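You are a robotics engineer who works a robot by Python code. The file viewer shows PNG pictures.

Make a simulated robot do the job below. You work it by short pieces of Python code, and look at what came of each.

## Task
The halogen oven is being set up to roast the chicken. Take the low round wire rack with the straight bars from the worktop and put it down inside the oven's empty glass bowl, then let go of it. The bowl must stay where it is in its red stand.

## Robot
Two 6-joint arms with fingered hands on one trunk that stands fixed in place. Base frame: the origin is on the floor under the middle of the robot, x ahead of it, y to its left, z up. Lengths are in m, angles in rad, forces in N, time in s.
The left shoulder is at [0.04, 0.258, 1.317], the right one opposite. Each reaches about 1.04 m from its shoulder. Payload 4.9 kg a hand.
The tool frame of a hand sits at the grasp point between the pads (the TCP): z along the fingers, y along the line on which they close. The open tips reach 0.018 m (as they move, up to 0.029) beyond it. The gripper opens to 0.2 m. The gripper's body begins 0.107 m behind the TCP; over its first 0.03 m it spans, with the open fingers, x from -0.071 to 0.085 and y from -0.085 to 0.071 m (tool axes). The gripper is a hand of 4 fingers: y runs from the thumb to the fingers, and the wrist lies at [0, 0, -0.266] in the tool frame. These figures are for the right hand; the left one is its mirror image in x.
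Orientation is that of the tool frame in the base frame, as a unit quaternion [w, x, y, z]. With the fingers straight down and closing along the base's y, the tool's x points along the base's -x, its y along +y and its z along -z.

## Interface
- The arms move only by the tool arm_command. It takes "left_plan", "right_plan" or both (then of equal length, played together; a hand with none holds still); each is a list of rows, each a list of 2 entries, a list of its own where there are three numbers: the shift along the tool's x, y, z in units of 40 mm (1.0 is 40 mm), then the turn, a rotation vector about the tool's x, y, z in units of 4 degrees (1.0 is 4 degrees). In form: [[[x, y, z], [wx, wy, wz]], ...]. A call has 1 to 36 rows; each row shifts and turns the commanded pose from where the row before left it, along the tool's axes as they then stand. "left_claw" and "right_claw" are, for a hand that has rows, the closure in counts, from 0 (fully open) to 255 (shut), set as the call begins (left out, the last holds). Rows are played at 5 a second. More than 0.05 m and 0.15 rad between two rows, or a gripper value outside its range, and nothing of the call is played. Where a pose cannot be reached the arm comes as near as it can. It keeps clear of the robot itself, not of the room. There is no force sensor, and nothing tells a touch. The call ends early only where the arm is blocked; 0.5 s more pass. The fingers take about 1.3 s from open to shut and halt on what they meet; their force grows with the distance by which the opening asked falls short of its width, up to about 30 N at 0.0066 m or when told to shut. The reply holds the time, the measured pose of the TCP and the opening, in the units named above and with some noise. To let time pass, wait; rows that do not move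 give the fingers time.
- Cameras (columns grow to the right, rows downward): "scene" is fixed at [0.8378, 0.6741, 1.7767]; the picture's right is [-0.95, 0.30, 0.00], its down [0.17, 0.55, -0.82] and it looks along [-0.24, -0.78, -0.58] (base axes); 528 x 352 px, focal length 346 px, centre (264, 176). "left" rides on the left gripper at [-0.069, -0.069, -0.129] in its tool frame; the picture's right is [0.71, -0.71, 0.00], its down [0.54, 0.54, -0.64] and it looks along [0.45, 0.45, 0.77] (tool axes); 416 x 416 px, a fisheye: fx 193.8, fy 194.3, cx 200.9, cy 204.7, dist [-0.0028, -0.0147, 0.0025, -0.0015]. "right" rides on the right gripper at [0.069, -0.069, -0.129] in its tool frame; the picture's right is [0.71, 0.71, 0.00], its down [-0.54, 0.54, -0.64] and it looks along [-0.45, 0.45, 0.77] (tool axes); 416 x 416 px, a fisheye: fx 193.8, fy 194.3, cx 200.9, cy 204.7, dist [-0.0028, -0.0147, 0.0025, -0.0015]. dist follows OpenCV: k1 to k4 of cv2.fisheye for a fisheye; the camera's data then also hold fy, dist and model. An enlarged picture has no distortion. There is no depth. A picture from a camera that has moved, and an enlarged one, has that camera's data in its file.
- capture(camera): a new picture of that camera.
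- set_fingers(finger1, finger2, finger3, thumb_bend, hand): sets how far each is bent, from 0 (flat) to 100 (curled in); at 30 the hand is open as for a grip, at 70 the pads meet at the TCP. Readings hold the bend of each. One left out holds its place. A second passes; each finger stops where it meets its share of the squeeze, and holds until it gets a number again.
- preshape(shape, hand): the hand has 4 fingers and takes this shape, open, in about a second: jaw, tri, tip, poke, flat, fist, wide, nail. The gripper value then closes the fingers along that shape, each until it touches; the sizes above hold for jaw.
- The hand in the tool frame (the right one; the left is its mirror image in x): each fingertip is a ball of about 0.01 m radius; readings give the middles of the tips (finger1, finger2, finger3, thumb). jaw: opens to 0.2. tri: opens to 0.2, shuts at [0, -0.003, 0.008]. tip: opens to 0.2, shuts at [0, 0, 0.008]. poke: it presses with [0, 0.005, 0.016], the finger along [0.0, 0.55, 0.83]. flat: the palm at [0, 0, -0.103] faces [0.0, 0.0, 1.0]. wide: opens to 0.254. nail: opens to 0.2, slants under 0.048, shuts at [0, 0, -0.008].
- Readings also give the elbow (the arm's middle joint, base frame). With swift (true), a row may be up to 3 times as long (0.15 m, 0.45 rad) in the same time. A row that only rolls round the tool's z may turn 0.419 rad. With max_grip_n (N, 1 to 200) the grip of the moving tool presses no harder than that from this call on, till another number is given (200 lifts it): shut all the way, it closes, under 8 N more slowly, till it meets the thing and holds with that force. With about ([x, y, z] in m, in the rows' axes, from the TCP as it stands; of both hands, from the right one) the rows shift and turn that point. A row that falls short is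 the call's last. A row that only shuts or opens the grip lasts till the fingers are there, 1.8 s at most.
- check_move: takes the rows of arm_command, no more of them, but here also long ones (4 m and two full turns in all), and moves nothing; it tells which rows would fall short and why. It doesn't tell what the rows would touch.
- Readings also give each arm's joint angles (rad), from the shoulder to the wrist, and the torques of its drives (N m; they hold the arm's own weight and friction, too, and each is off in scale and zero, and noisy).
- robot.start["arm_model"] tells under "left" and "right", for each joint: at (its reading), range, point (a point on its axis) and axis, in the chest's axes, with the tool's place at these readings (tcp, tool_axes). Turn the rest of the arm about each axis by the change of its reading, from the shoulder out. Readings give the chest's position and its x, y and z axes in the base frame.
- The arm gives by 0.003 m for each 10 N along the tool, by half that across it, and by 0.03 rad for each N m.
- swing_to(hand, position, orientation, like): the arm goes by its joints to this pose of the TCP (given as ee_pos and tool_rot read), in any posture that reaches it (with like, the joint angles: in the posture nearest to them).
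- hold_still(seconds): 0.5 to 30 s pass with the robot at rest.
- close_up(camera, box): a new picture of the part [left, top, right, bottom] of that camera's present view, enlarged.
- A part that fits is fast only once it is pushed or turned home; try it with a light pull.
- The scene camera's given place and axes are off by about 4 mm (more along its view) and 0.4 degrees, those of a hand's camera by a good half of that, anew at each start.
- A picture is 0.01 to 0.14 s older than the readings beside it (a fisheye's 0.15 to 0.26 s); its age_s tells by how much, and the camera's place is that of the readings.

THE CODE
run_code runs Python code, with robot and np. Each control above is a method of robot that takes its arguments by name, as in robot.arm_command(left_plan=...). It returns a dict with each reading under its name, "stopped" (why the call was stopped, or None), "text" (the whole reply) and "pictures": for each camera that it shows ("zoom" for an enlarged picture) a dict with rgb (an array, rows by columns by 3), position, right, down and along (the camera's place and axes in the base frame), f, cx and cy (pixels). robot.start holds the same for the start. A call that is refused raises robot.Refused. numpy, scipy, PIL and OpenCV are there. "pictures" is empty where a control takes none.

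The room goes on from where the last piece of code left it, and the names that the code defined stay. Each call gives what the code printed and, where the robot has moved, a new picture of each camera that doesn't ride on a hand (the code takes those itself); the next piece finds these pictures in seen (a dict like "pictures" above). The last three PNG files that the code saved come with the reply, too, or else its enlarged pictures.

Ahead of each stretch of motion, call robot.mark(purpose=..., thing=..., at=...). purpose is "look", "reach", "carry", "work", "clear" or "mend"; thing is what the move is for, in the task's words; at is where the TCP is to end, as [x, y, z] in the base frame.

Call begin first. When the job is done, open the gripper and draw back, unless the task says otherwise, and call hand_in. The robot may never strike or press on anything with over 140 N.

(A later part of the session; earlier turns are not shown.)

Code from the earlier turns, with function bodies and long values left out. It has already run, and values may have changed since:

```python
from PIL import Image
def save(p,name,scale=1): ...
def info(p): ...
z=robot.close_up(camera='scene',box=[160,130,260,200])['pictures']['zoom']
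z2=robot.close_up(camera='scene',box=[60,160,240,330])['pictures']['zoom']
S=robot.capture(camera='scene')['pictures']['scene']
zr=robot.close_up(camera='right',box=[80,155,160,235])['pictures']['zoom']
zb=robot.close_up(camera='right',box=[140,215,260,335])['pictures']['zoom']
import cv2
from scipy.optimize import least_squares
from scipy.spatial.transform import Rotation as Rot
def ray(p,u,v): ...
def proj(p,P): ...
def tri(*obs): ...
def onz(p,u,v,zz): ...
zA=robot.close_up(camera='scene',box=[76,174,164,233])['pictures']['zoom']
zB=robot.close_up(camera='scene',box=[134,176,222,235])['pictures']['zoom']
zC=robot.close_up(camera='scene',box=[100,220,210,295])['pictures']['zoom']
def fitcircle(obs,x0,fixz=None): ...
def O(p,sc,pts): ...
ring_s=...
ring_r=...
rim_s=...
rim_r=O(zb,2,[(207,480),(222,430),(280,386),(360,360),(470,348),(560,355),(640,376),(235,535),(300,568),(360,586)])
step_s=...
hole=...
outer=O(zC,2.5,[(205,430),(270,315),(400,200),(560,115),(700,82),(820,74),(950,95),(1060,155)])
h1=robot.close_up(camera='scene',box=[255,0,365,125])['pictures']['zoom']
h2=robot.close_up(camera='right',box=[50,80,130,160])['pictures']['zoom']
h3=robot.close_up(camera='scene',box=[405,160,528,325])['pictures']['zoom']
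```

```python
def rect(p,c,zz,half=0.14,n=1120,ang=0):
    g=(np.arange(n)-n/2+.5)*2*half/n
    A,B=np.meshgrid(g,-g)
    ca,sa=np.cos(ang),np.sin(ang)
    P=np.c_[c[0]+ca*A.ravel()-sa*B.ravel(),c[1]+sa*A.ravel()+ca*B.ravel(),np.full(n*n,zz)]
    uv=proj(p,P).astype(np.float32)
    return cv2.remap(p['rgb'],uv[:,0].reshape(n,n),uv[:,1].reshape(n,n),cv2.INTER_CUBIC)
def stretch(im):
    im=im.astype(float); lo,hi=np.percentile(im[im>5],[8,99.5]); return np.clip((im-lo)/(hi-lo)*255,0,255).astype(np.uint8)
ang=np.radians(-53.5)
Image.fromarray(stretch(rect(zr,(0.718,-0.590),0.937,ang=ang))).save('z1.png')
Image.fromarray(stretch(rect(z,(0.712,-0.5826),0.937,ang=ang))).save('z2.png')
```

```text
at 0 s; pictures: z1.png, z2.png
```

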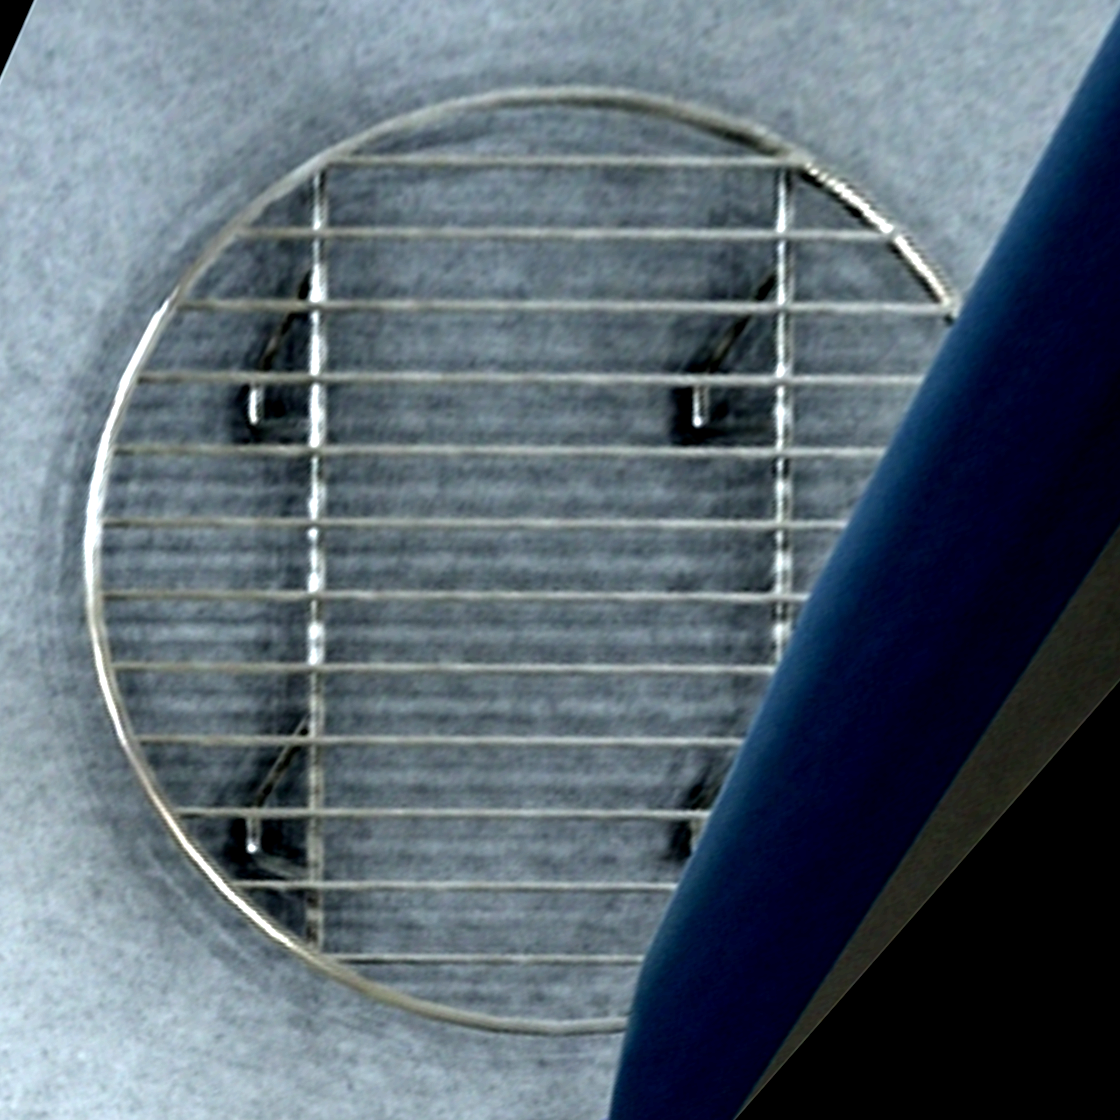

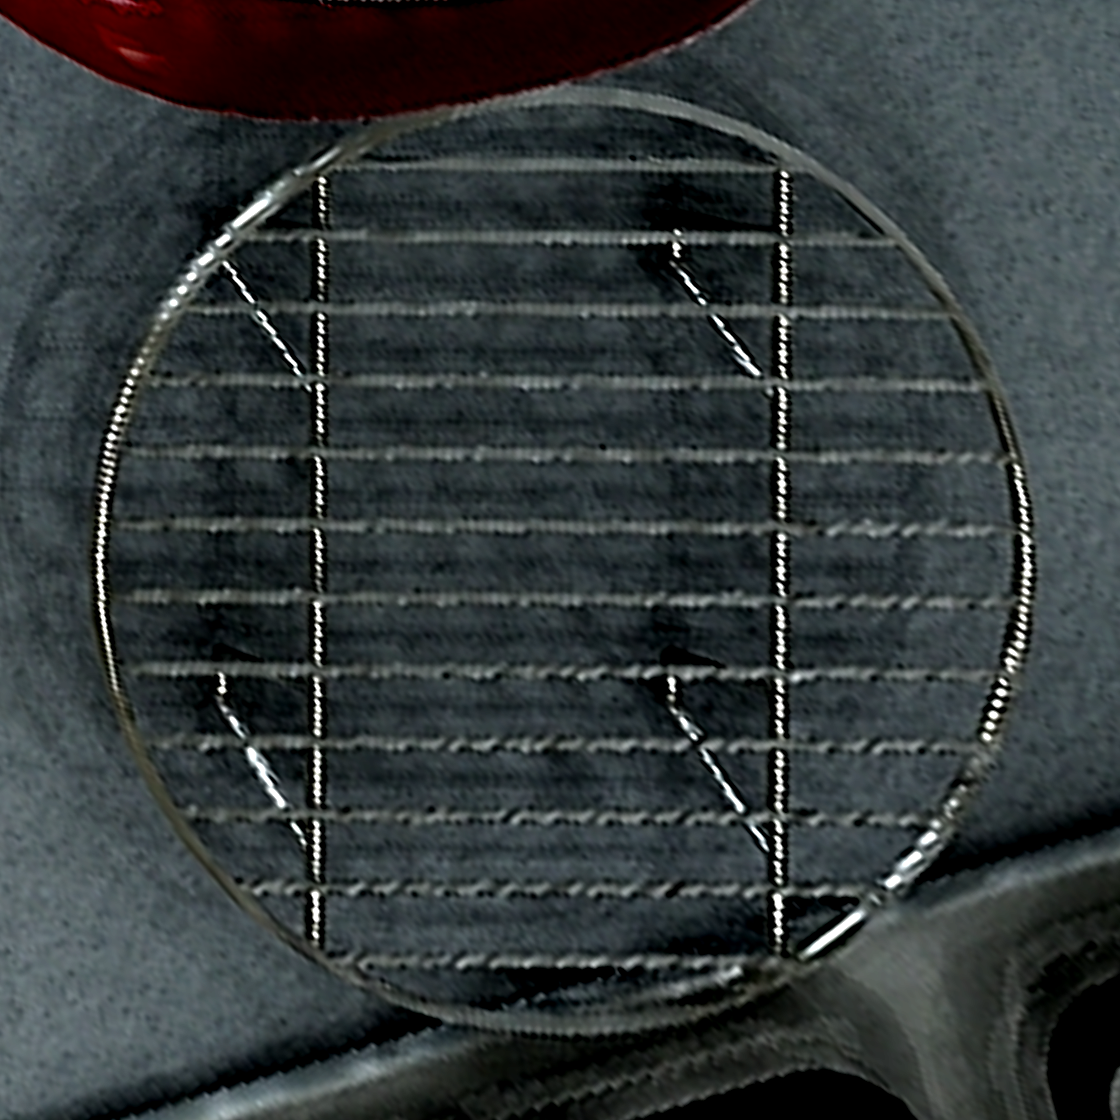

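```python
h3=robot.close_up(camera='scene',box=[400,240,470,290])['pictures']['zoom']; save(h3,'z1.png',2.5)
h4=robot.close_up(camera='right',box=[100,225,170,295])['pictures']['zoom']; save(h4,'z2.png',2)
h5=robot.close_up(camera='scene',box=[268,80,350,128])['pictures']['zoom']; save(h5,'z3.png',2.5)
# bowl silhouette: nearest approach of silhouette rays to the axis
def sil(p,u,v,c):
    o,d=ray(p,u,v); t=-((o[:2]-c)@d[:2])/(d[:2]@d[:2]); P=o+t*d
    return np.hypot(*(P[:2]-c)).round(4),P[2].round(4)
c=np.array([0.9383,-0.141])
for o in O(zC,2.5,[(1199,130),(1197,200),(1193,270),(1180,340),(1150,420),(1100,505),(1000,610),(850,710),(600,775),(30,430),(100,500),(165,578)]): print(sil(*o,c))
print()
for o in O(zb,2,[(245,405),(258,360),(275,305),(300,262),(668,385),(650,325),(628,275),(600,240)]): print(sil(*o,c))
```

```text
(np.float64(0.1447), np.float64(1.0098))
(np.float64(0.1415), np.float64(0.9839))
(np.float64(0.1377), np.float64(0.9574))
(np.float64(0.1314), np.float64(0.9304))
(np.float64(0.1198), np.float64(0.8994))
(np.float64(0.1023), np.float64(0.8668))
(np.float64(0.0695), np.float64(0.8297))
(np.float64(0.0228), np.float64(0.8029))
(np.float64(0.0467), np.float64(0.8133))
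(np.float64(0.1471), np.float64(1.0265))
(np.float64(0.1386), np.float64(0.9944))
(np.float64(0.1314), np.float64(0.9593))

(np.float64(0.1585), np.float64(1.0518))
(np.float64(0.1535), np.float64(1.0181))
(np.float64(0.1462), np.float64(0.9731))
(np.float64(0.1309), np.float64(0.933))
(np.float64(0.1388), np.float64(1.0403))
(np.float64(0.1339), np.float64(0.994))
(np.float64(0.1242), np.float64(0.9504))
(np.float64(0.1072), np.float64(0.9152))
at 0 s; pictures: z1.png, z2.png, z3.png
```

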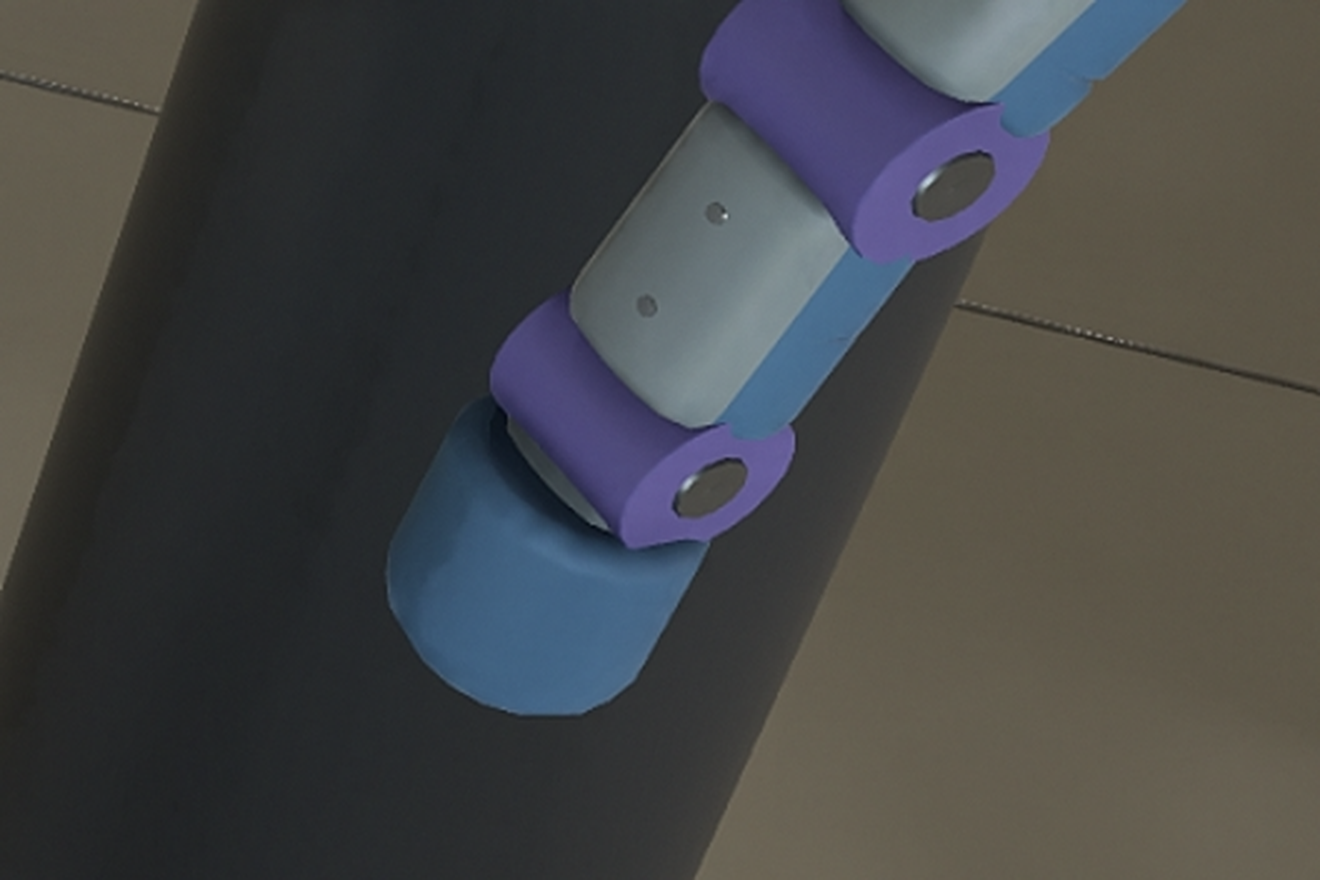

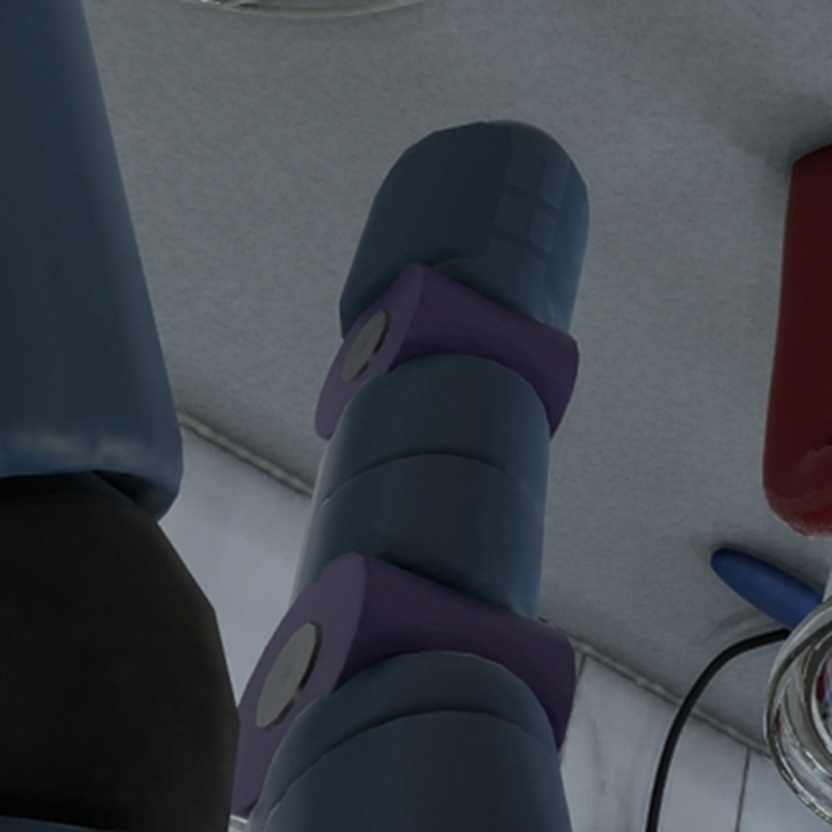

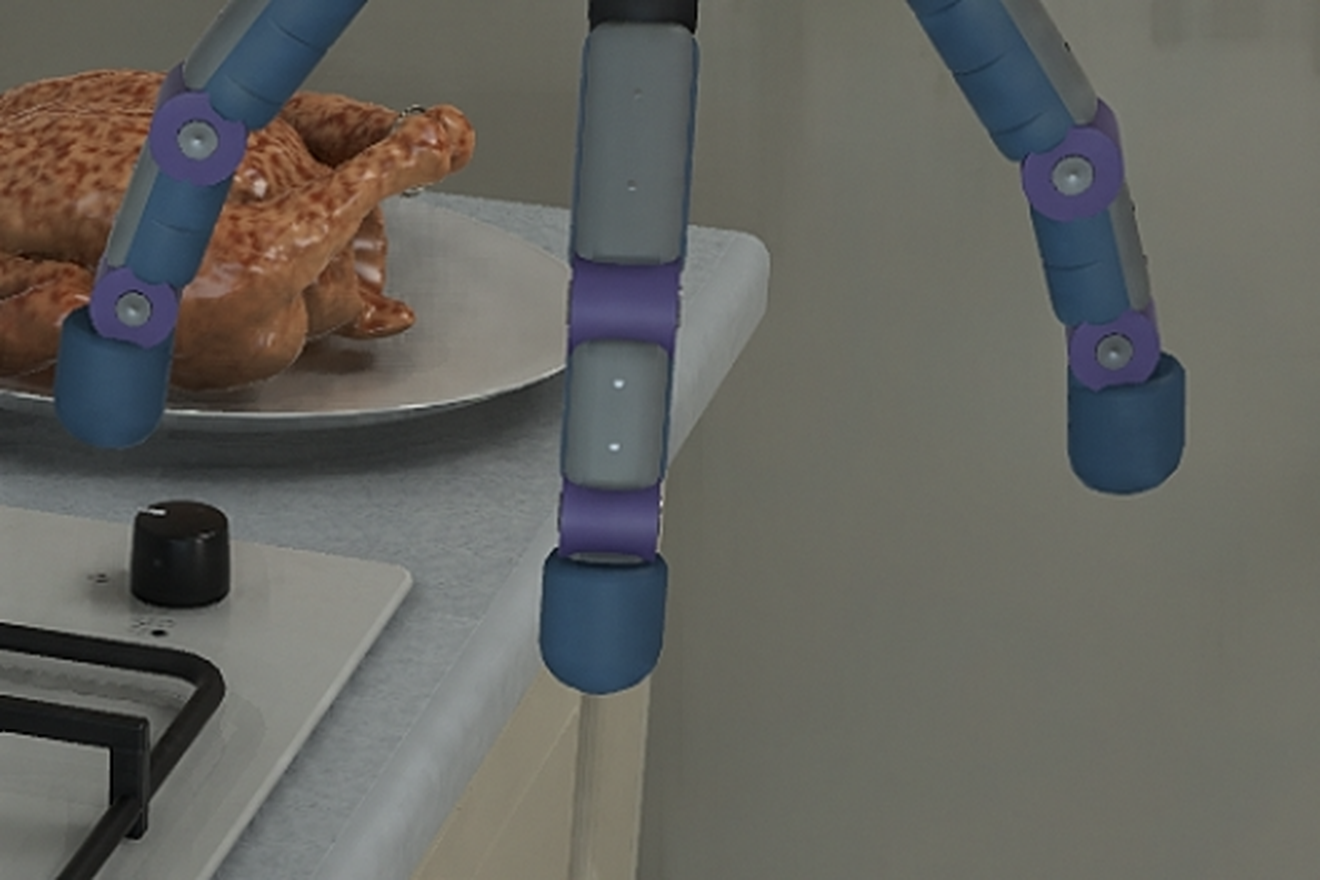

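```python
AM=robot.start['arm_model']['right']; CH=np.array([0,0.0004,1.3172])
at=np.array(AM['at']); PT=np.array(AM['point']); AX=np.array(AM['axis']); RG=np.array(AM['range'])
T0=np.eye(4); T0[:3,:3]=np.array(AM['tool_axes']).T; T0[:3,3]=AM['tcp']
def fk(q,all=False):
    T=np.eye(4); pts=[];axs=[]
    for i in range(7):
        pts.append(T[:3,:3]@PT[i]+T[:3,3]+CH); axs.append(T[:3,:3]@AX[i])
        if np.linalg.norm(AX[i])<.5: continue
        Rm=Rot.from_rotvec(AX[i]/np.linalg.norm(AX[i])*(q[i]-at[i])).as_matrix()
        M=np.eye(4);M[:3,:3]=Rm;M[:3,3]=PT[i]-Rm@PT[i];T=T@M
    T=T@T0;T[:3,3]+=CH
    return (T,np.array(pts),np.array(axs)) if all else T
idx=[0,1,3,4,5,6]
def ik(p,Rm,q0):
    def f(x):
        q=np.zeros(7);q[idx]=x;T=fk(q)
        return np.r_[T[:3,3]-p,0.3*Rot.from_matrix(T[:3,:3]@Rm.T).as_rotvec()]
    s=least_squares(f,np.clip(np.array(q0)[idx],RG[idx,0]+1e-4,RG[idx,1]-1e-4),bounds=(RG[idx,0],RG[idx,1]))
    q=np.zeros(7);q[idx]=s.x;return q,np.linalg.norm(s.fun)
for e in (0.035,0.1,0.2,0.3,0.4,0.5):
    q=at.copy();q[3]=e;T,pts,_=fk(q,True);print(e,np.linalg.norm(pts[5]-pts[1]))
def Rtool(az,tilt,roll=0):
    # tool x forward-up, z forward-down, then roll about z
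    t=np.radians(tilt)
    B=np.array([[np.cos(t),0,np.sin(t)],[0,-1,0],[np.sin(t),0,-np.cos(t)]]).T
    return Rot.from_euler('z',az,degrees=True).as_matrix()@B@Rot.from_euler('z',roll,degrees=True).as_matrix()
for roll in (0,90):
  for q7 in (-2,0,2):
    q0=at.copy();q0[6]=q7;print('roll',roll,q7)
    for p,az,t in [((0.705,-0.575,1.02),-53.5,33),((0.71,-0.58,0.955),-53.5,33),((0.72,-0.55,1.15),-45,33),((0.85,-0.35,1.18),-20,33),((0.93,-0.14,1.17),7.5,33),((0.93,-0.14,0.985),7.5,33)]:
        q0,e=ik(np.array(p),Rtool(az,t,roll),q0);print('  ',q0,round(e,4))
```

```text
0.035 0.7720100875447529
0.1 0.7732944855659613
0.2 0.7736771067522313
0.3 0.7721278903884967
0.4 0.7686507205035652
0.5 0.7632543150323956
roll 0 -2
   [-0.8123  2.5656  0.      1.5447 -1.5947  0.6103 -0.1146] 0.0297
   [-0.9493  2.5656  0.      1.4909 -1.6603  0.499   0.0279] 0.0373
   [-0.5676  2.5656  0.      1.5825 -1.4014  0.7063 -0.5208] 0.033
   [-0.5332  2.5656  0.      1.672  -0.5677  0.2087 -1.3883] 0.1666
   [-0.5684  2.5656  0.      1.7636 -1.8445 -0.3722 -0.1502] 0.3023
   [-0.8304  2.5656  0.      1.7219 -1.435  -0.4624 -0.5732] 0.3164
roll 0 0
   [-0.8123  2.5656  0.      1.5447 -1.5947  0.6103 -0.1146] 0.0297
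   [-0.9493  2.5656  0.      1.4909 -1.6603  0.499   0.0279] 0.0373
   [-0.5676  2.5656  0.      1.5825 -1.4014  0.7063 -0.5208] 0.033
   [-0.5332  2.5656  0.      1.672  -0.5677  0.2087 -1.3883] 0.1666
   [-0.5684  2.5656  0.      1.7636 -1.8445 -0.3722 -0.1502] 0.3023
   [-0.8304  2.5656  0.      1.7219 -1.435  -0.4624 -0.5732] 0.3164
roll 0 2
   [-0.8123  2.5656  0.      1.5447 -1.5947  0.6103 -0.1146] 0.0297
   [-0.9493  2.5656  0.      1.4909 -1.6603  0.499   0.0279] 0.0373
   [-0.5676  2.5656  0.      1.5825 -1.4014  0.7063 -0.5208] 0.033
   [-0.5332  2.5656  0.      1.672  -0.5677  0.2087 -1.3883] 0.1666
   [-0.5684  2.5656  0.      1.7636 -1.8445 -0.3722 -0.1502] 0.3023
   [-0.8304  2.5656  0.      1.7219 -1.435  -0.4624 -0.5732] 0.3164
roll 90 -2
   [-0.8122  2.5656  0.      1.5447 -1.5947  0.6103  1.4562] 0.0297
   [-0.9493  2.5656  0.      1.4909 -1.6603  0.499   1.5987] 0.0373
   [-0.5675  2.5656  0.      1.5825 -1.4014  0.7063  1.0501] 0.033
   [-0.5331  2.5656  0.      1.672  -0.5677  0.2087  0.1825] 0.1666
   [-0.5684  2.5656  0.      1.7636 -1.8447 -0.3722  1.4207] 0.3023
   [-0.8304  2.5656  0.      1.7219 -1.4351 -0.4625  0.9976] 0.3164
roll 90 0
   [-0.8122  2.5656  0.      1.5447 -1.5947  0.6103  1.4562] 0.0297
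   [-0.9493  2.5656  0.      1.4909 -1.6603  0.499   1.5987] 0.0373
   [-0.5675  2.5656  0.      1.5825 -1.4014  0.7063  1.0501] 0.033
   [-0.5331  2.5656  0.      1.672  -0.5677  0.2087  0.1825] 0.1666
   [-0.5684  2.5656  0.      1.7636 -1.8447 -0.3722  1.4207] 0.3023
   [-0.8304  2.5656  0.      1.7219 -1.4351 -0.4625  0.9976] 0.3164
roll 90 2
   [-0.8122  2.5656  0.      1.5447 -1.5947  0.6103  1.4562] 0.0297
   [-0.9493  2.5656  0.      1.4909 -1.6603  0.499   1.5987] 0.0373
   [-0.5675  2.5656  0.      1.5825 -1.4014  0.7063  1.0501] 0.033
   [-0.5331  2.5656  0.      1.672  -0.5677  0.2087  0.1825] 0.1666
   [-0.5684  2.5656  0.      1.7636 -1.8447 -0.3722  1.4207] 0.3023
   [-0.8304  2.5656  0.      1.7219 -1.4351 -0.4625  0.9976] 0.3164
at 0 s; pictures: none, as the robot has not moved
```

```python
rng=np.random.default_rng(0)
def allik(p,Rm,n=40):
    out=[]
    for i in range(n):
        q0=rng.uniform(RG[:,0],RG[:,1]); q,e=ik(np.array(p),Rm,q0)
        if e<1e-3 and not any(np.abs(q-o).max()<0.05 for o in out): out.append(q)
    return sorted(out,key=lambda q:(round(q[0],2),q[4]))
for p,az,t in [((0.71,-0.58,0.955),-53.5,33),((0.71,-0.58,0.955),-53.5,10),((0.93,-0.14,1.17),7.5,33),((0.93,-0.14,0.985),7.5,33)]:
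    print(p,az,t)
    for q in allik(p,Rtool(az,t)):
        T,pts,_=fk(q,True);print('  ',q,'elbow',pts[3])
print('start'); 
for q in allik(fk(at)[:3,3],fk(at)[:3,:3]):
    T,pts,_=fk(q,True);print('  ',q,'elbow',pts[3])
```

```text
(0.71, -0.58, 0.955) -53.5 33
   [ 0.5658  0.4462  0.      1.3887  0.5979 -1.904   2.9463] elbow [ 0.2482 -0.4188  1.0507]
   [ 0.5659  0.4463  0.      1.3885  2.515   1.9038 -1.4199] elbow [ 0.2482 -0.4188  1.0507]
(0.71, -0.58, 0.955) -53.5 10
   [ 0.8532  0.4784  0.      0.9872  0.9727 -2.1692  2.9664] elbow [ 0.3112 -0.4295  1.1241]
   [ 0.8532  0.4784  0.      0.9869  2.5988  2.169  -1.6909] elbow [ 0.3112 -0.4295  1.1241]
(0.93, -0.14, 1.17) 7.5 33
   [ 1.3646 -0.1372  0.      0.5898  0.4713 -1.6518  2.0603] elbow [ 0.4085 -0.2067  1.2737]
   [ 1.3647 -0.1371  0.      0.5894  2.6191  1.6516 -2.0753] elbow [ 0.4086 -0.2067  1.2737]
(0.93, -0.14, 0.985) 7.5 33
   [ 1.1466 -0.1353  0.      0.5352  0.3185 -1.3074  1.9213] elbow [ 0.3905 -0.2074  1.195 ]
   [ 1.1467 -0.1352  0.      0.5348  2.7285  1.3072 -1.9522] elbow [ 0.3905 -0.2074  1.195 ]
start
   [ 0.3962  2.1321  0.      2.1939 -1.5319  1.9492  1.8747] elbow [-0.0064 -0.5736  1.5131]
at 0 s; pictures: none, as the robot has not moved
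```

```python
ZT=0.907
w1=onz(z2,20/2.5,437/2.5,ZT); w2=onz(z2,565/2.5,2/2.5,ZT); print('wall',w1,w2)
e1=onz(z2,695/2.5,878/2.5,ZT); e2=onz(z2,1278/2.5,2/2.5,ZT); print('edge',e1,e2)
dw=(w1-w2)/np.linalg.norm(w1-w2); nw=np.array([dw[1],-dw[0],0]); print(dw,nw,'depth',(w1-e1)@nw,(w1-e2)@nw)
print('bowl from wall',(w1-np.array([.938,-.141,ZT]))@nw,'rack',(w1-np.array([.716,-.587,ZT]))@nw)
def onplane(p,u,v,P0,n):
    o,d=ray(p,u,v);return o+d*((P0-o)@n)/(d@n)
for dd in (0.30,0.33):
    print('cupboard corner',dd,onplane(S,331/2.5,281/2.5,w1-dd*nw,nw),onplane(S,0,478/2.5,w1-dd*nw,nw),'knob',onplane(S,330/2.5,255/2.5,w1-(dd+.02)*nw,nw))
print('ring on hob',onz(S,546/2.5,273/2.5,1.04))
qs=np.array(robot.start['right_joint angles'])
for hov in [(0.66,-0.52,1.10)]:
  for roll in (0,90):
    for q1 in allik(hov,Rtool(-53.5,33,roll),25):
        print('roll',roll,'goal',q1)
        for s in np.linspace(0,1,9):
            T,pts,_=fk(qs+(q1-qs)*s,True); a=fk(qs)[:3,3]; b=np.array(hov); u=(b-a)/np.linalg.norm(b-a); r=T[:3,3]-a
            tt=np.clip(r@u,0,np.linalg.norm(b-a))
            print('   ',T[:3,3],'z',T[:3,2],'off',np.linalg.norm(r-tt*u).round(3),'wrist',pts[5],'elb',pts[3])
```

```text
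wall [ 1.3635 -0.3527  0.907 ] [ 1.0228 -0.7982  0.907 ]
edge [0.9578 0.0953 0.907 ] [ 0.4131 -0.6089  0.907 ]
[0.6075 0.7943 0.    ] [ 0.7943 -0.6075  0.    ] depth 0.5944107507537708 0.5992379007358538
bowl from wall 0.4665880398562611 rack 0.37199512298594206
cupboard corner 0.3 [ 0.9361 -0.4177  1.3053] [ 1.2082 -0.062   1.3156] knob [ 0.9282 -0.3951  1.3487]
cupboard corner 0.33 [ 0.9321 -0.3735  1.3244] [ 1.1932 -0.0322  1.3343] knob [ 0.9244 -0.3507  1.3665]
ring on hob [ 0.5767 -0.943   1.04  ]
roll 0 goal [ 0.6413  0.4343  0.      1.7183  1.0073 -2.5739 -2.949 ]
    [ 0.3512 -0.3997  1.2785] z [-0.0008 -0.0009 -1.    ] off 0.0 wrist [ 0.3515 -0.3995  1.5442] elb [-0.0065 -0.5734  1.5134]
    [ 0.4612 -0.3117  1.3207] z [ 0.3612  0.4624 -0.8098] off 0.141 wrist [ 0.3652 -0.4346  1.5359] elb [ 0.0169 -0.6082  1.4472]
    [ 0.5453 -0.2677  1.4452] z [ 0.6089  0.7441 -0.2749] off 0.285 wrist [ 0.3835 -0.4654  1.5183] elb [ 0.0468 -0.6273  1.3776]
    [ 0.6023 -0.33    1.5771] z [0.7358 0.5972 0.3194] off 0.394 wrist [ 0.4068 -0.4886  1.4923] elb [ 0.0821 -0.6298  1.308 ]
    [ 0.6468 -0.475   1.6181] z [0.7971 0.0989 0.5956] off 0.444 wrist [ 0.435  -0.5013  1.4598] elb [ 0.1209 -0.6156  1.2417]
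    [ 0.6854 -0.6103  1.5291] z [ 0.8197 -0.4124  0.3975] off 0.411 wrist [ 0.4676 -0.5007  1.4235] elb [ 0.1613 -0.5853  1.1819]
    [ 0.7051 -0.6553  1.3594] z [ 0.7603 -0.6416 -0.1014] off 0.293 wrist [ 0.5031 -0.4849  1.3863] elb [ 0.201  -0.5403  1.1313]
    [ 0.6922 -0.6061  1.1977] z [ 0.575  -0.5777 -0.5794] off 0.134 wrist [ 0.5395 -0.4525  1.3516] elb [ 0.2377 -0.4825  1.0921]
    [ 0.66 -0.52  1.1 ] z [ 0.324  -0.4378 -0.8387] off 0.0 wrist [ 0.5739 -0.4037  1.3228] elb [ 0.2688 -0.4147  1.0656]
roll 0 goal [ 0.6414  0.4344  0.      1.7181  2.0635  2.5738 -1.8929]
    [ 0.3512 -0.3997  1.2785] z [-0.0008 -0.0009 -1.    ] off 0.0 wrist [ 0.3515 -0.3995  1.5442] elb [-0.0065 -0.5734  1.5134]
    [ 0.2985 -0.288   1.3246] z [-0.251   0.5518 -0.7953] off 0.132 wrist [ 0.3652 -0.4346  1.5359] elb [ 0.0169 -0.6082  1.4472]
    [ 0.245  -0.2515  1.4429] z [-0.5213  0.805  -0.2834] off 0.246 wrist [ 0.3835 -0.4654  1.5183] elb [ 0.0468 -0.6273  1.3776]
    [ 0.212  -0.3237  1.5662] z [-0.733   0.6207  0.2783] off 0.329 wrist [ 0.4068 -0.4886  1.4923] elb [ 0.0821 -0.6298  1.308 ]
    [ 0.2255 -0.4797  1.6217] z [-0.7889  0.0812  0.6092] off 0.374 wrist [ 0.4351 -0.5013  1.4598] elb [ 0.1209 -0.6156  1.2417]
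    [ 0.2995 -0.646   1.5691] z [-0.6327 -0.5469  0.5482] off 0.384 wrist [ 0.4677 -0.5007  1.4235] elb [ 0.1613 -0.5853  1.1819]
    [ 0.4236 -0.7358  1.4219] z [-0.2995 -0.9446  0.1339] off 0.359 wrist [ 0.5032 -0.4849  1.3863] elb [ 0.201  -0.5403  1.1313]
    [ 0.5603 -0.6928  1.24  ] z [ 0.0784 -0.904  -0.4202] off 0.225 wrist [ 0.5395 -0.4525  1.3516] elb [ 0.2377 -0.4826  1.0921]
    [ 0.66 -0.52  1.1 ] z [ 0.324  -0.4378 -0.8387] off 0.0 wrist [ 0.5739 -0.4037  1.3228] elb [ 0.2688 -0.4148  1.0656]
roll 90 goal [ 0.6414  0.4342  0.      1.7182  1.0071 -2.5739 -1.3783]
    [ 0.3512 -0.3997  1.2785] z [-0.0008 -0.0009 -1.    ] off 0.0 wrist [ 0.3515 -0.3995  1.5442] elb [-0.0065 -0.5734  1.5134]
    [ 0.4612 -0.3117  1.3207] z [ 0.3612  0.4623 -0.8098] off 0.141 wrist [ 0.3652 -0.4346  1.5359] elb [ 0.0169 -0.6082  1.4472]
    [ 0.5453 -0.2677  1.4452] z [ 0.6089  0.744  -0.2749] off 0.285 wrist [ 0.3835 -0.4654  1.5183] elb [ 0.0468 -0.6273  1.3776]
    [ 0.6023 -0.33    1.5771] z [0.7358 0.5972 0.3194] off 0.394 wrist [ 0.4068 -0.4886  1.4923] elb [ 0.0821 -0.6298  1.308 ]
    [ 0.6469 -0.475   1.6181] z [0.7971 0.0988 0.5957] off 0.444 wrist [ 0.435  -0.5013  1.4598] elb [ 0.1209 -0.6156  1.2417]
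    [ 0.6854 -0.6103  1.5291] z [ 0.8197 -0.4124  0.3976] off 0.411 wrist [ 0.4676 -0.5007  1.4235] elb [ 0.1613 -0.5853  1.1819]
    [ 0.7052 -0.6553  1.3594] z [ 0.7603 -0.6417 -0.1013] off 0.293 wrist [ 0.5032 -0.4849  1.3863] elb [ 0.2011 -0.5402  1.1313]
    [ 0.6922 -0.6061  1.1977] z [ 0.5749 -0.5778 -0.5793] off 0.134 wrist [ 0.5395 -0.4525  1.3516] elb [ 0.2377 -0.4825  1.092 ]
    [ 0.66 -0.52  1.1 ] z [ 0.324  -0.4378 -0.8387] off 0.0 wrist [ 0.5739 -0.4037  1.3228] elb [ 0.2689 -0.4147  1.0656]
roll 90 goal [ 0.6415  0.4343  0.      1.7181  2.0634  2.5737 -0.3221]
    [ 0.3512 -0.3997  1.2785] z [-0.0008 -0.0009 -1.    ] off 0.0 wrist [ 0.3515 -0.3995  1.5442] elb [-0.0065 -0.5734  1.5134]
    [ 0.2985 -0.288   1.3246] z [-0.251   0.5518 -0.7953] off 0.132 wrist [ 0.3652 -0.4346  1.5359] elb [ 0.0169 -0.6082  1.4472]
    [ 0.245  -0.2515  1.443 ] z [-0.5212  0.805  -0.2835] off 0.246 wrist [ 0.3835 -0.4654  1.5183] elb [ 0.0468 -0.6273  1.3776]
    [ 0.212  -0.3237  1.5662] z [-0.7329  0.6208  0.2782] off 0.329 wrist [ 0.4068 -0.4887  1.4923] elb [ 0.0821 -0.6298  1.308 ]
    [ 0.2254 -0.4798  1.6217] z [-0.7889  0.0812  0.6091] off 0.374 wrist [ 0.4351 -0.5013  1.4598] elb [ 0.1209 -0.6156  1.2417]
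    [ 0.2995 -0.6461  1.5691] z [-0.6327 -0.5469  0.5482] off 0.384 wrist [ 0.4677 -0.5007  1.4235] elb [ 0.1613 -0.5853  1.1819]
    [ 0.4236 -0.7358  1.4218] z [-0.2996 -0.9446  0.1339] off 0.359 wrist [ 0.5032 -0.4849  1.3863] elb [ 0.2011 -0.5402  1.1313]
    [ 0.5603 -0.6928  1.24  ] z [ 0.0783 -0.9041 -0.4202] off 0.225 wrist [ 0.5395 -0.4525  1.3516] elb [ 0.2377 -0.4825  1.0921]
    [ 0.66 -0.52  1.1 ] z [ 0.324  -0.4378 -0.8387] off 0.0 wrist [ 0.5739 -0.4037  1.3228] elb [ 0.2689 -0.4147  1.0656]
at 0 s; pictures: none, as the robot has not moved
```

```python
def slerp_path(keys,n):
    out=[]
    for (p0,a0,t0),(p1,a1,t1) in zip(keys[:-1],keys[1:]):
        for s in np.linspace(0,1,n,endpoint=False):
            out.append((np.array(p0)*(1-s)+np.array(p1)*s,a0*(1-s)+a1*s,t0*(1-s)+t1*s))
    out.append((np.array(keys[-1][0]),*keys[-1][1:])); return out
keys=[((0.66,-0.515,1.11),-45,33),((0.711,-0.58,0.957),-53.5,33),((0.711,-0.57,1.05),-50,33),((0.75,-0.44,1.17),-25,33),((0.93,-0.141,1.17),7.5,33),((0.935,-0.141,0.985),7.5,34)]
for q0 in ([0.64,0.43,0,1.7,1.0,-2.5,2.9],[0.64,0.43,0,1.7,2.06,2.5,-1.9]):
    print()
    for p,a,t in slerp_path(keys,3):
        q0,e=ik(p,Rtool(a,t),q0); print(p,round(a),q0,round(e,4))
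def q2R(q): return Rot.from_quat([q[1],q[2],q[3],q[0]]).as_matrix()
def R2q(Rm):
    q=Rot.from_matrix(Rm).as_quat(); return [float(q[3]),*map(float,q[:3])]
def rows_between(poses):
    rows=[]
    for (p0,R0),(p1,R1) in zip(poses[:-1],poses[1:]):
        rows.append([(R0.T@(p1-p0)/0.04).tolist(),(np.degrees(Rot.from_matrix(R0.T@R1).as_rotvec())/4).tolist()])
    return rows
cur=(np.array(robot.start['right_ee_pos']),q2R(robot.start['right_tool_rot']))
r=robot.check_move(right_plan=rows_between([cur,(np.array([0.66,-0.515,1.11]),Rtool(-45,33))])); print(r['text'])
```

```text
[ 0.66  -0.515  1.11 ] -45 [ 0.6174  0.4634  0.      1.7268  0.9106 -2.3528  3.002 ] 0.0358
[ 0.677  -0.5367  1.059 ] -48 [ 0.5834  0.4756  0.      1.6404  0.838  -2.2251  3.002 ] 0.0178
[ 0.694  -0.5583  1.008 ] -51 [ 0.5633  0.4682  0.      1.5381  0.739  -2.0908  3.002 ] 0.0014
[ 0.711 -0.58   0.957] -54 [ 0.5708  0.4454  0.      1.3865  0.5982 -1.9072  2.9459] 0.0
[ 0.711  -0.5767  0.988 ] -52 [ 0.5976  0.4572  0.      1.4253  0.6564 -1.9864  2.9558] 0.0
[ 0.711  -0.5733  1.019 ] -51 [ 0.6302  0.4668  0.      1.4566  0.7141 -2.0653  2.9672] 0.0
[ 0.711 -0.57   1.05 ] -50 [ 0.6683  0.4739  0.      1.4807  0.7715 -2.1444  2.98  ] 0.0
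[ 0.724  -0.5267  1.09  ] -42 [ 0.7224  0.423   0.      1.5325  0.8381 -2.2351  2.9089] 0.0
[ 0.737  -0.4833  1.13  ] -33 [ 0.7916  0.3631  0.      1.5564  0.9038 -2.3248  2.8412] 0.0
[ 0.75 -0.44  1.17] -25 [ 0.8725  0.298   0.      1.5532  0.97   -2.4112  2.7794] 0.0
[ 0.81   -0.3403  1.17  ] -14 [ 0.9716  0.0988  0.      1.3829  0.7593 -2.2424  2.5339] 0.0
[ 0.87   -0.2407  1.17  ] -3 [ 1.1068 -0.0437  0.      1.109   0.5993 -2.013   2.3057] 0.0
[ 0.93  -0.141  1.17 ] 8 [ 1.3638 -0.1358  0.      0.5914  0.4726 -1.6529  2.0595] 0.0
[ 0.9317 -0.141   1.1083] 8 [ 1.2599 -0.1371  0.      0.6306  0.4244 -1.5622  2.0171] 0.0
[ 0.9333 -0.141   1.0467] 8 [ 1.1876 -0.136   0.      0.609   0.3696 -1.4358  1.9655] 0.0
[ 0.935 -0.141  0.985] 8 [ 1.1536 -0.1326  0.      0.5158  0.309  -1.2705  1.9071] 0.0

[ 0.66  -0.515  1.11 ] -45 [ 0.6231  0.492   0.      1.7655  2.2302  2.5284 -1.9357] 0.0
[ 0.677  -0.5367  1.059 ] -48 [ 0.5806  0.4855  0.      1.6653  2.3698  2.2952 -1.7242] 0.0
[ 0.694  -0.5583  1.008 ] -51 [ 0.5627  0.4686  0.      1.5402  2.4553  2.0951 -1.5621] 0.0
[ 0.711 -0.58   0.957] -54 [ 0.5709  0.4455  0.      1.3863  2.5122  1.907  -1.4234] 0.0
[ 0.711  -0.5767  0.988 ] -52 [ 0.5977  0.4572  0.      1.425   2.4891  1.9862 -1.4948] 0.0
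[ 0.711  -0.5733  1.019 ] -51 [ 0.6303  0.4668  0.      1.4563  2.4611  2.0652 -1.5693] 0.0
[ 0.711 -0.57   1.05 ] -50 [ 0.6684  0.4739  0.      1.4804  2.4273  2.1442 -1.6475] 0.0
[ 0.724  -0.5267  1.09  ] -42 [ 0.7225  0.423   0.      1.5323  2.3825  2.235  -1.8299] 0.0
[ 0.737  -0.4833  1.13  ] -33 [ 0.7916  0.3632  0.      1.5563  2.3305  2.3246 -2.0154] 0.0
[ 0.75 -0.44  1.17] -25 [ 0.8726  0.2981  0.      1.553   2.2755  2.4111 -2.1984] 0.0
[ 0.81   -0.3403  1.17  ] -14 [ 0.9717  0.0989  0.      1.3827  2.2945  2.2422 -2.2142] 0.0
[ 0.87   -0.2407  1.17  ] -3 [ 1.1069 -0.0436  0.      1.1087  2.4036  2.0129 -2.1734] 0.0
[ 0.93  -0.141  1.17 ] 8 [ 1.3639 -0.1358  0.      0.591   2.6195  1.6527 -2.077 ] 0.0
[ 0.9317 -0.141   1.1083] 8 [ 1.26   -0.137   0.      0.6303  2.6456  1.562  -2.0452] 0.0
[ 0.9333 -0.141   1.0467] 8 [ 1.1877 -0.1359  0.      0.6086  2.6877  1.4356 -1.9998] 0.0
[ 0.935 -0.141  0.985] 8 [ 1.1538 -0.1325  0.      0.5154  2.7443  1.2703 -1.9411] 0.0
right hand would fall short: row 1 (row 1: joint 2 at its end (1 is at the shoulder); short by 0.271 m and 2.042 rad; another posture of the arm reaches the last pose)
right fingertips at the last pose, as now bent (base frame): [[0.726, -0.584, 1.163], [0.585, -0.596, 1.103], [0.597, -0.455, 1.044], [0.74, -0.442, 1.104]]
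at 0 s; pictures: scene
```

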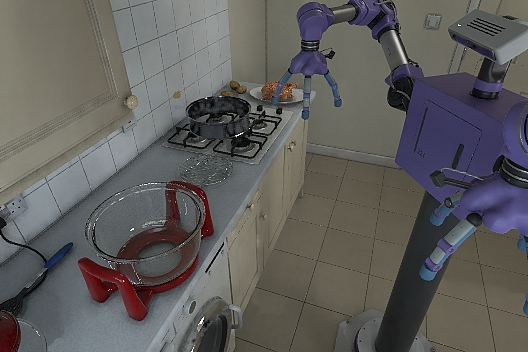

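```python
robot.mark(purpose="reach",thing="low round wire rack",at=[0.714,-0.585,0.957])
r=robot.set_fingers(finger2=58.5,thumb_bend=58.5,finger3=100,hand='right')
def show(r):
    for k in ('stopped','clock','right_ee_pos','right_tool_rot','right_finger_gap','right_bend','right_fingertips','right_joint angles','right_joint torques'): print(k,r[k])
show(r)
h1=robot.close_up(camera='scene',box=[270,40,360,125])['pictures']['zoom']; save(h1,'z1.png',2)
R=robot.capture(camera='right')['pictures']['right']; save(R,'R.png',2)
```

```text
stopped None
clock 1.4
right_ee_pos [0.3531, -0.3987, 1.2787]
right_tool_rot [-0.001, 0.209, 0.978, -0.001]
right_finger_gap 0.1039
right_bend [30.0, 53.0, 54.0, 59.0]
right_fingertips [[0.1092, -0.0002, 0.0082], [0.0001, 0.05, 0.0131], [-0.0473, -0.0004, 0.0134], [-0.0001, -0.0466, 0.0122]]
right_joint angles [0.396, 2.133, 0.0, 2.194, -1.532, 1.95, 1.874]
right_joint torques [7.64, 15.73, 0.16, -7.84, -0.02, -0.06, 0.23]
at 1 s; pictures: scene, z1.png, R.png
```

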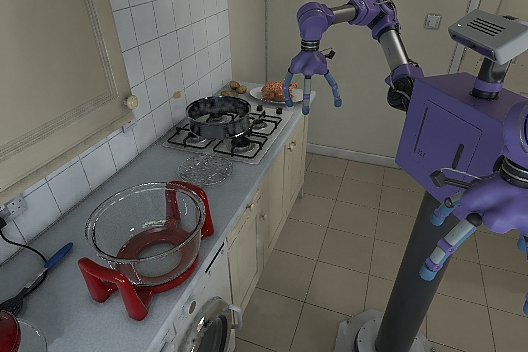

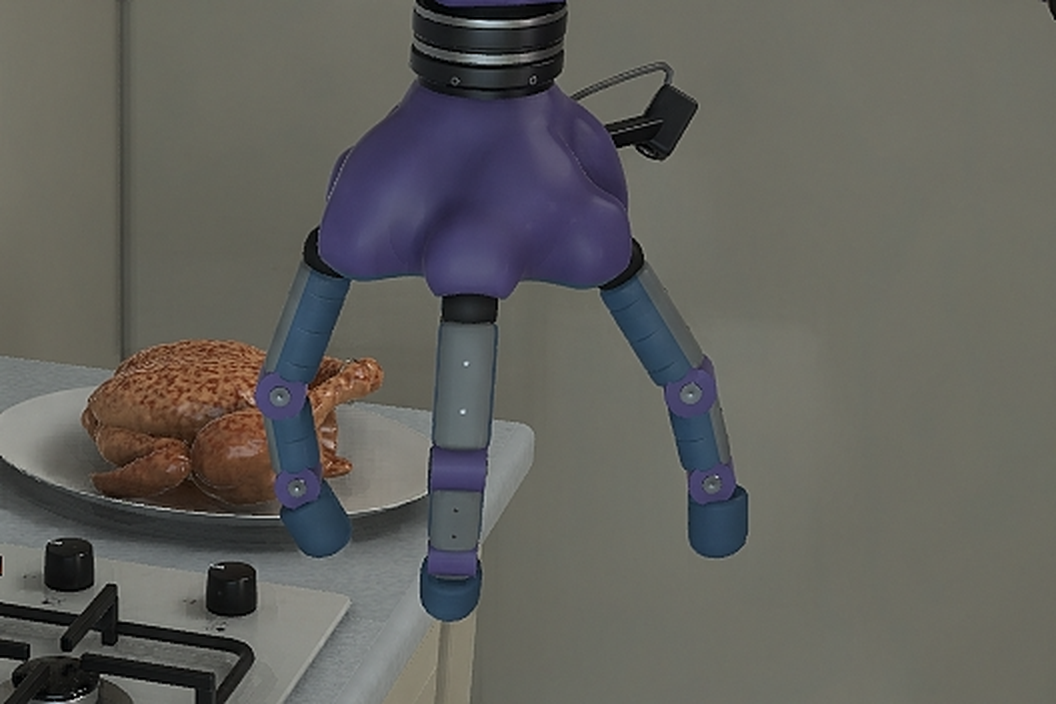

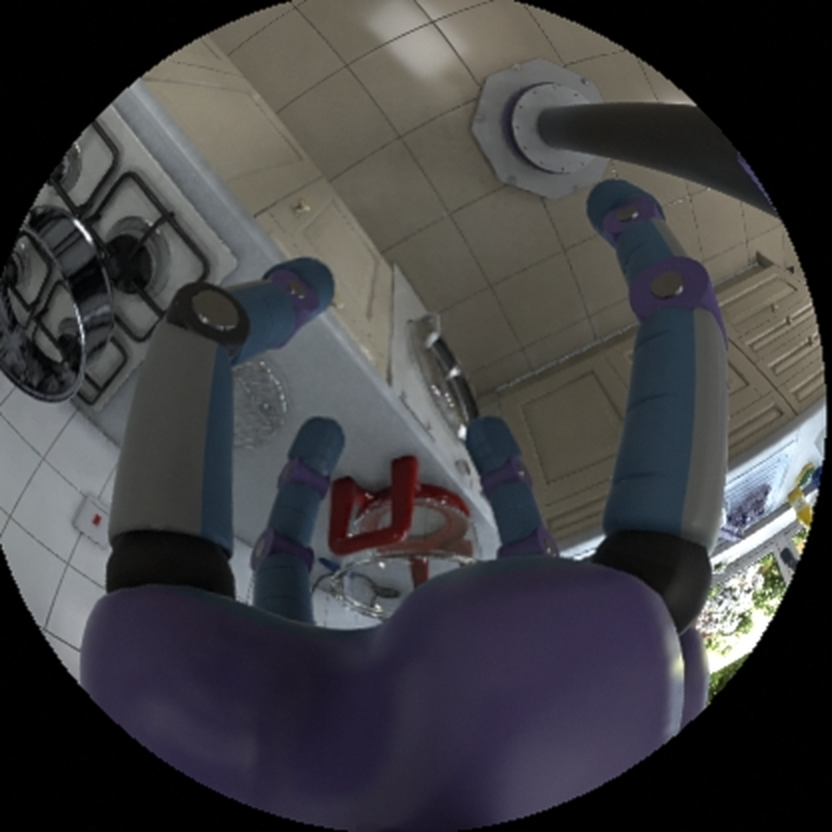

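```python
r=robot.capture(camera='right'); print(r['text']); R=r['pictures']['right']; save(R,'R.png',2)
h1=robot.close_up(camera='scene',box=[270,40,360,125])['pictures']['zoom']; save(h1,'z1.png',2)
```

```text
taken
at 1 s; pictures: R.png, z1.png
```

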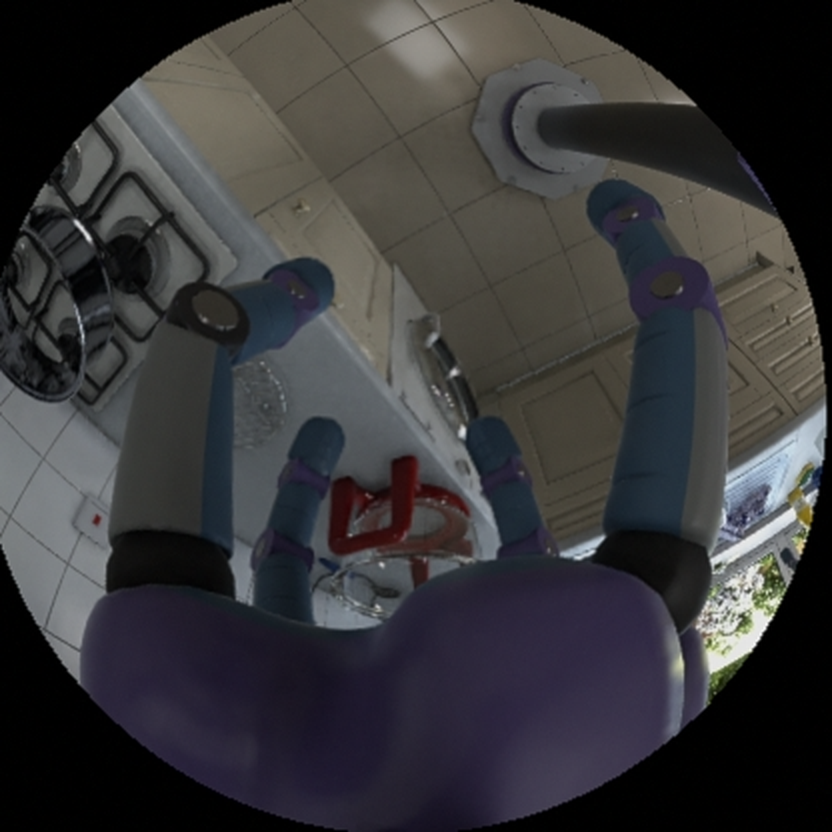

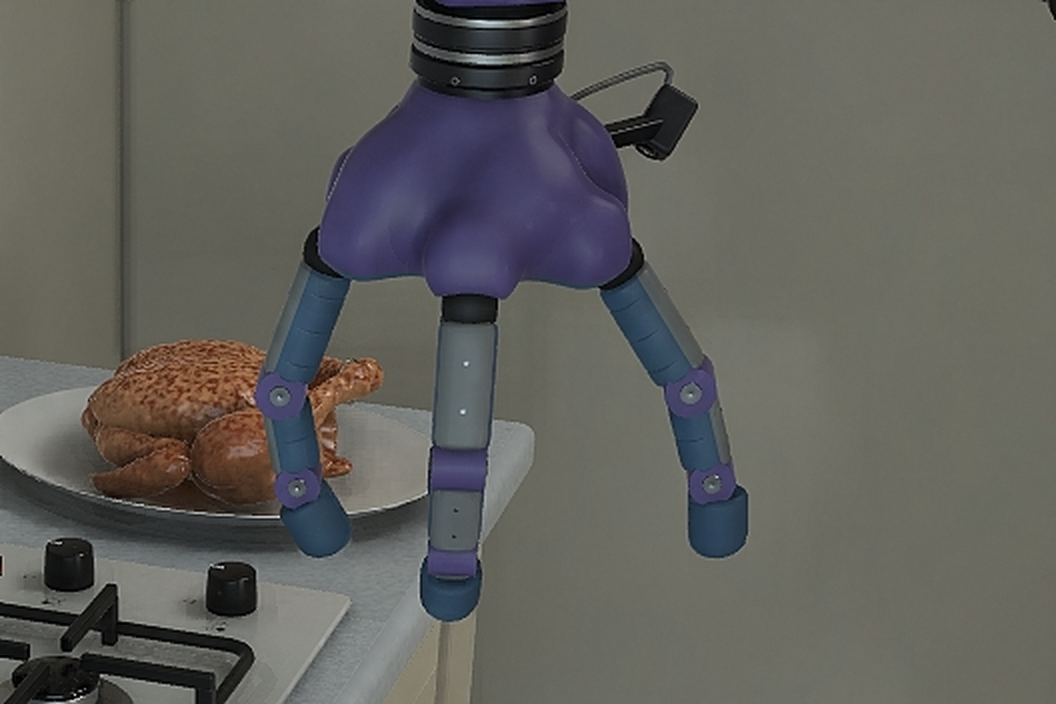

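```python
ph=np.array([0.645,-0.50,1.13]); Rh=Rtool(-46,35)
qh,e=ik(ph,Rh,[0.64,0.43,0,1.7,2.06,2.5,-1.9]); print(qh,e)
try:
    r=robot.swing_to(hand='right',position=ph.tolist(),orientation=R2q(Rh),like=qh.tolist()); show(r)
    R=robot.capture(camera='right')['pictures']['right']; save(R,'R.png',2)
except robot.Refused as ex: print('refused',ex)
```

```text
[ 0.6179  0.4656  0.      1.8479  2.065   2.6604 -2.0402] 2.0396051722829177e-11
refused it found no way there; nothing moved
at 1 s; pictures: scene
```

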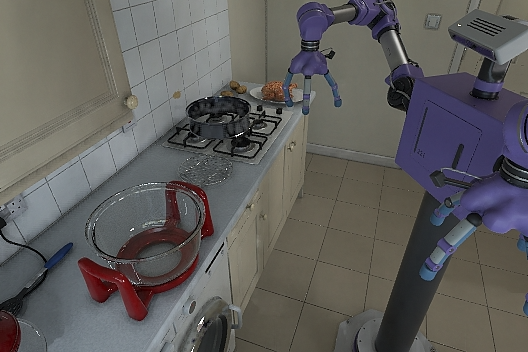

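```python
from scipy.optimize import minimize
def rodr(a,t):
    K=np.array([[0,-a[2],a[1]],[a[2],0,-a[0]],[-a[1],a[0],0]])
    return np.eye(3)[None]+np.sin(t)[:,None,None]*K+(1-np.cos(t))[:,None,None]*(K@K)
def fkv(Q):
    n=len(Q);Rm=np.tile(np.eye(3),(n,1,1));p=np.zeros((n,3));el=None
    for i in idx:
        if i==3: el=Rm@PT[3]+p+CH
        Ri=rodr(AX[i]/np.linalg.norm(AX[i]),Q[:,i]-at[i]); ti=PT[i]-Ri@PT[i]
        p=p+np.einsum('nij,nj->ni',Rm,ti);Rm=Rm@Ri
    return Rm@T0[:3,3]+p+CH,Rm@T0[:3,:3],el
def seg(qa,qb,n=15):
    s=np.linspace(0,1,n)[:,None];P,Rm,el=fkv(qa+(qb-qa)*s)
    a,b=P[0],P[-1];u=(b-a);Ln=np.linalg.norm(u)+1e-9;u=u/Ln
    t=np.clip((P-a)@u,0,Ln);off=np.linalg.norm(P-a-t[:,None]*u,axis=1)
    dp=np.linalg.norm(np.diff(P,axis=0),axis=1).sum()
    dr=np.arccos(np.clip((np.einsum('nij,nij->n',Rm[:-1],Rm[1:])-1)/2,-1,1)).sum()
    return P,Rm,el,off.max(),min(a[2],b[2])-P[:,2].min(),dp,dr
def envpen(P,Rm,el):
    dwall=(w1-P)@nw
    pen=np.maximum(0,1.12-P[:,2]).max()+np.maximum(0,0.45-dwall).max()+np.maximum(0,0.33-P[:,0]).max()
    return pen
def full(x): q=np.zeros(7);q[idx]=x;return q
res={}
for name,ph,Rh,g0 in [('b1',np.array([0.66,-0.50,1.12]),Rtool(-33,35),[0.64,0.43,0,1.7,1.0,-2.5,2.9]),('b2',np.array([0.655,-0.51,1.12]),Rtool(-46,35),[0.64,0.43,0,1.7,2.06,2.5,-1.9])]:
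    qh,e=ik(ph,Rh,g0); print(name,qh,e)
    def cost(x,verb=False):
        q=full(x);c=0
        for qa,qb in ((qs,q),(q,qh)):
            P,Rm,el,off,sink,dp,dr=seg(qa,qb)
            c+=dp+0.12*dr+30*max(0,off-0.17)+30*max(0,sink-0.035)+30*envpen(P,Rm,el)
            if verb: print('  off %.3f sink %.3f len %.2f rot %.2f'%(off,sink,dp,dr),P[-1],Rm[-1][:,2])
        return c
    best=None
    for k in range(12):
        x0=np.clip(((qs+qh)/2+rng.normal(0,.6,7))[idx],RG[idx,0]+.1,RG[idx,1]-.1)
        s=minimize(cost,x0,method='SLSQP',bounds=[(a+.08,b-.08) for a,b in RG[idx]],options=dict(maxiter=120))
        if best is None or s.fun<best.fun: best=s
    print(best.fun,full(best.x)); cost(best.x,True); res[name]=(full(best.x),qh,ph,Rh)
```

```text
b1 [ 0.5708  0.5676  0.      1.843   1.1534 -2.3768  3.002 ] 0.0042024074253992245
1.417072754023791 [-0.17    1.2555  0.      2.3789  0.274  -0.4766  2.5041]
  off 0.170 sink 0.000 len 0.54 rot 2.80 [ 0.6044 -0.2571  1.2032] [ 0.9164  0.3891 -0.0936]
  off 0.055 sink 0.000 len 0.33 rot 1.52 [ 0.6624 -0.501   1.1187] [ 0.4863 -0.3135 -0.8156]
b2 [ 0.6161  0.4753  0.      1.8065  2.1608  2.5564 -1.9526] 5.956526666315994e-10
1.6925358475507846 [ 0.5663 -0.0623  0.      1.4556 -1.0343  2.7823 -0.5834]
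  off 0.064 sink 0.001 len 0.23 rot 4.22 [ 0.4319 -0.289   1.3191] [-0.7822 -0.224   0.5813]
  off 0.157 sink 0.000 len 0.55 rot 3.36 [ 0.655 -0.51   1.12 ] [ 0.3985 -0.4126 -0.8191]
at 1 s; pictures: none, as the robot has not moved
```

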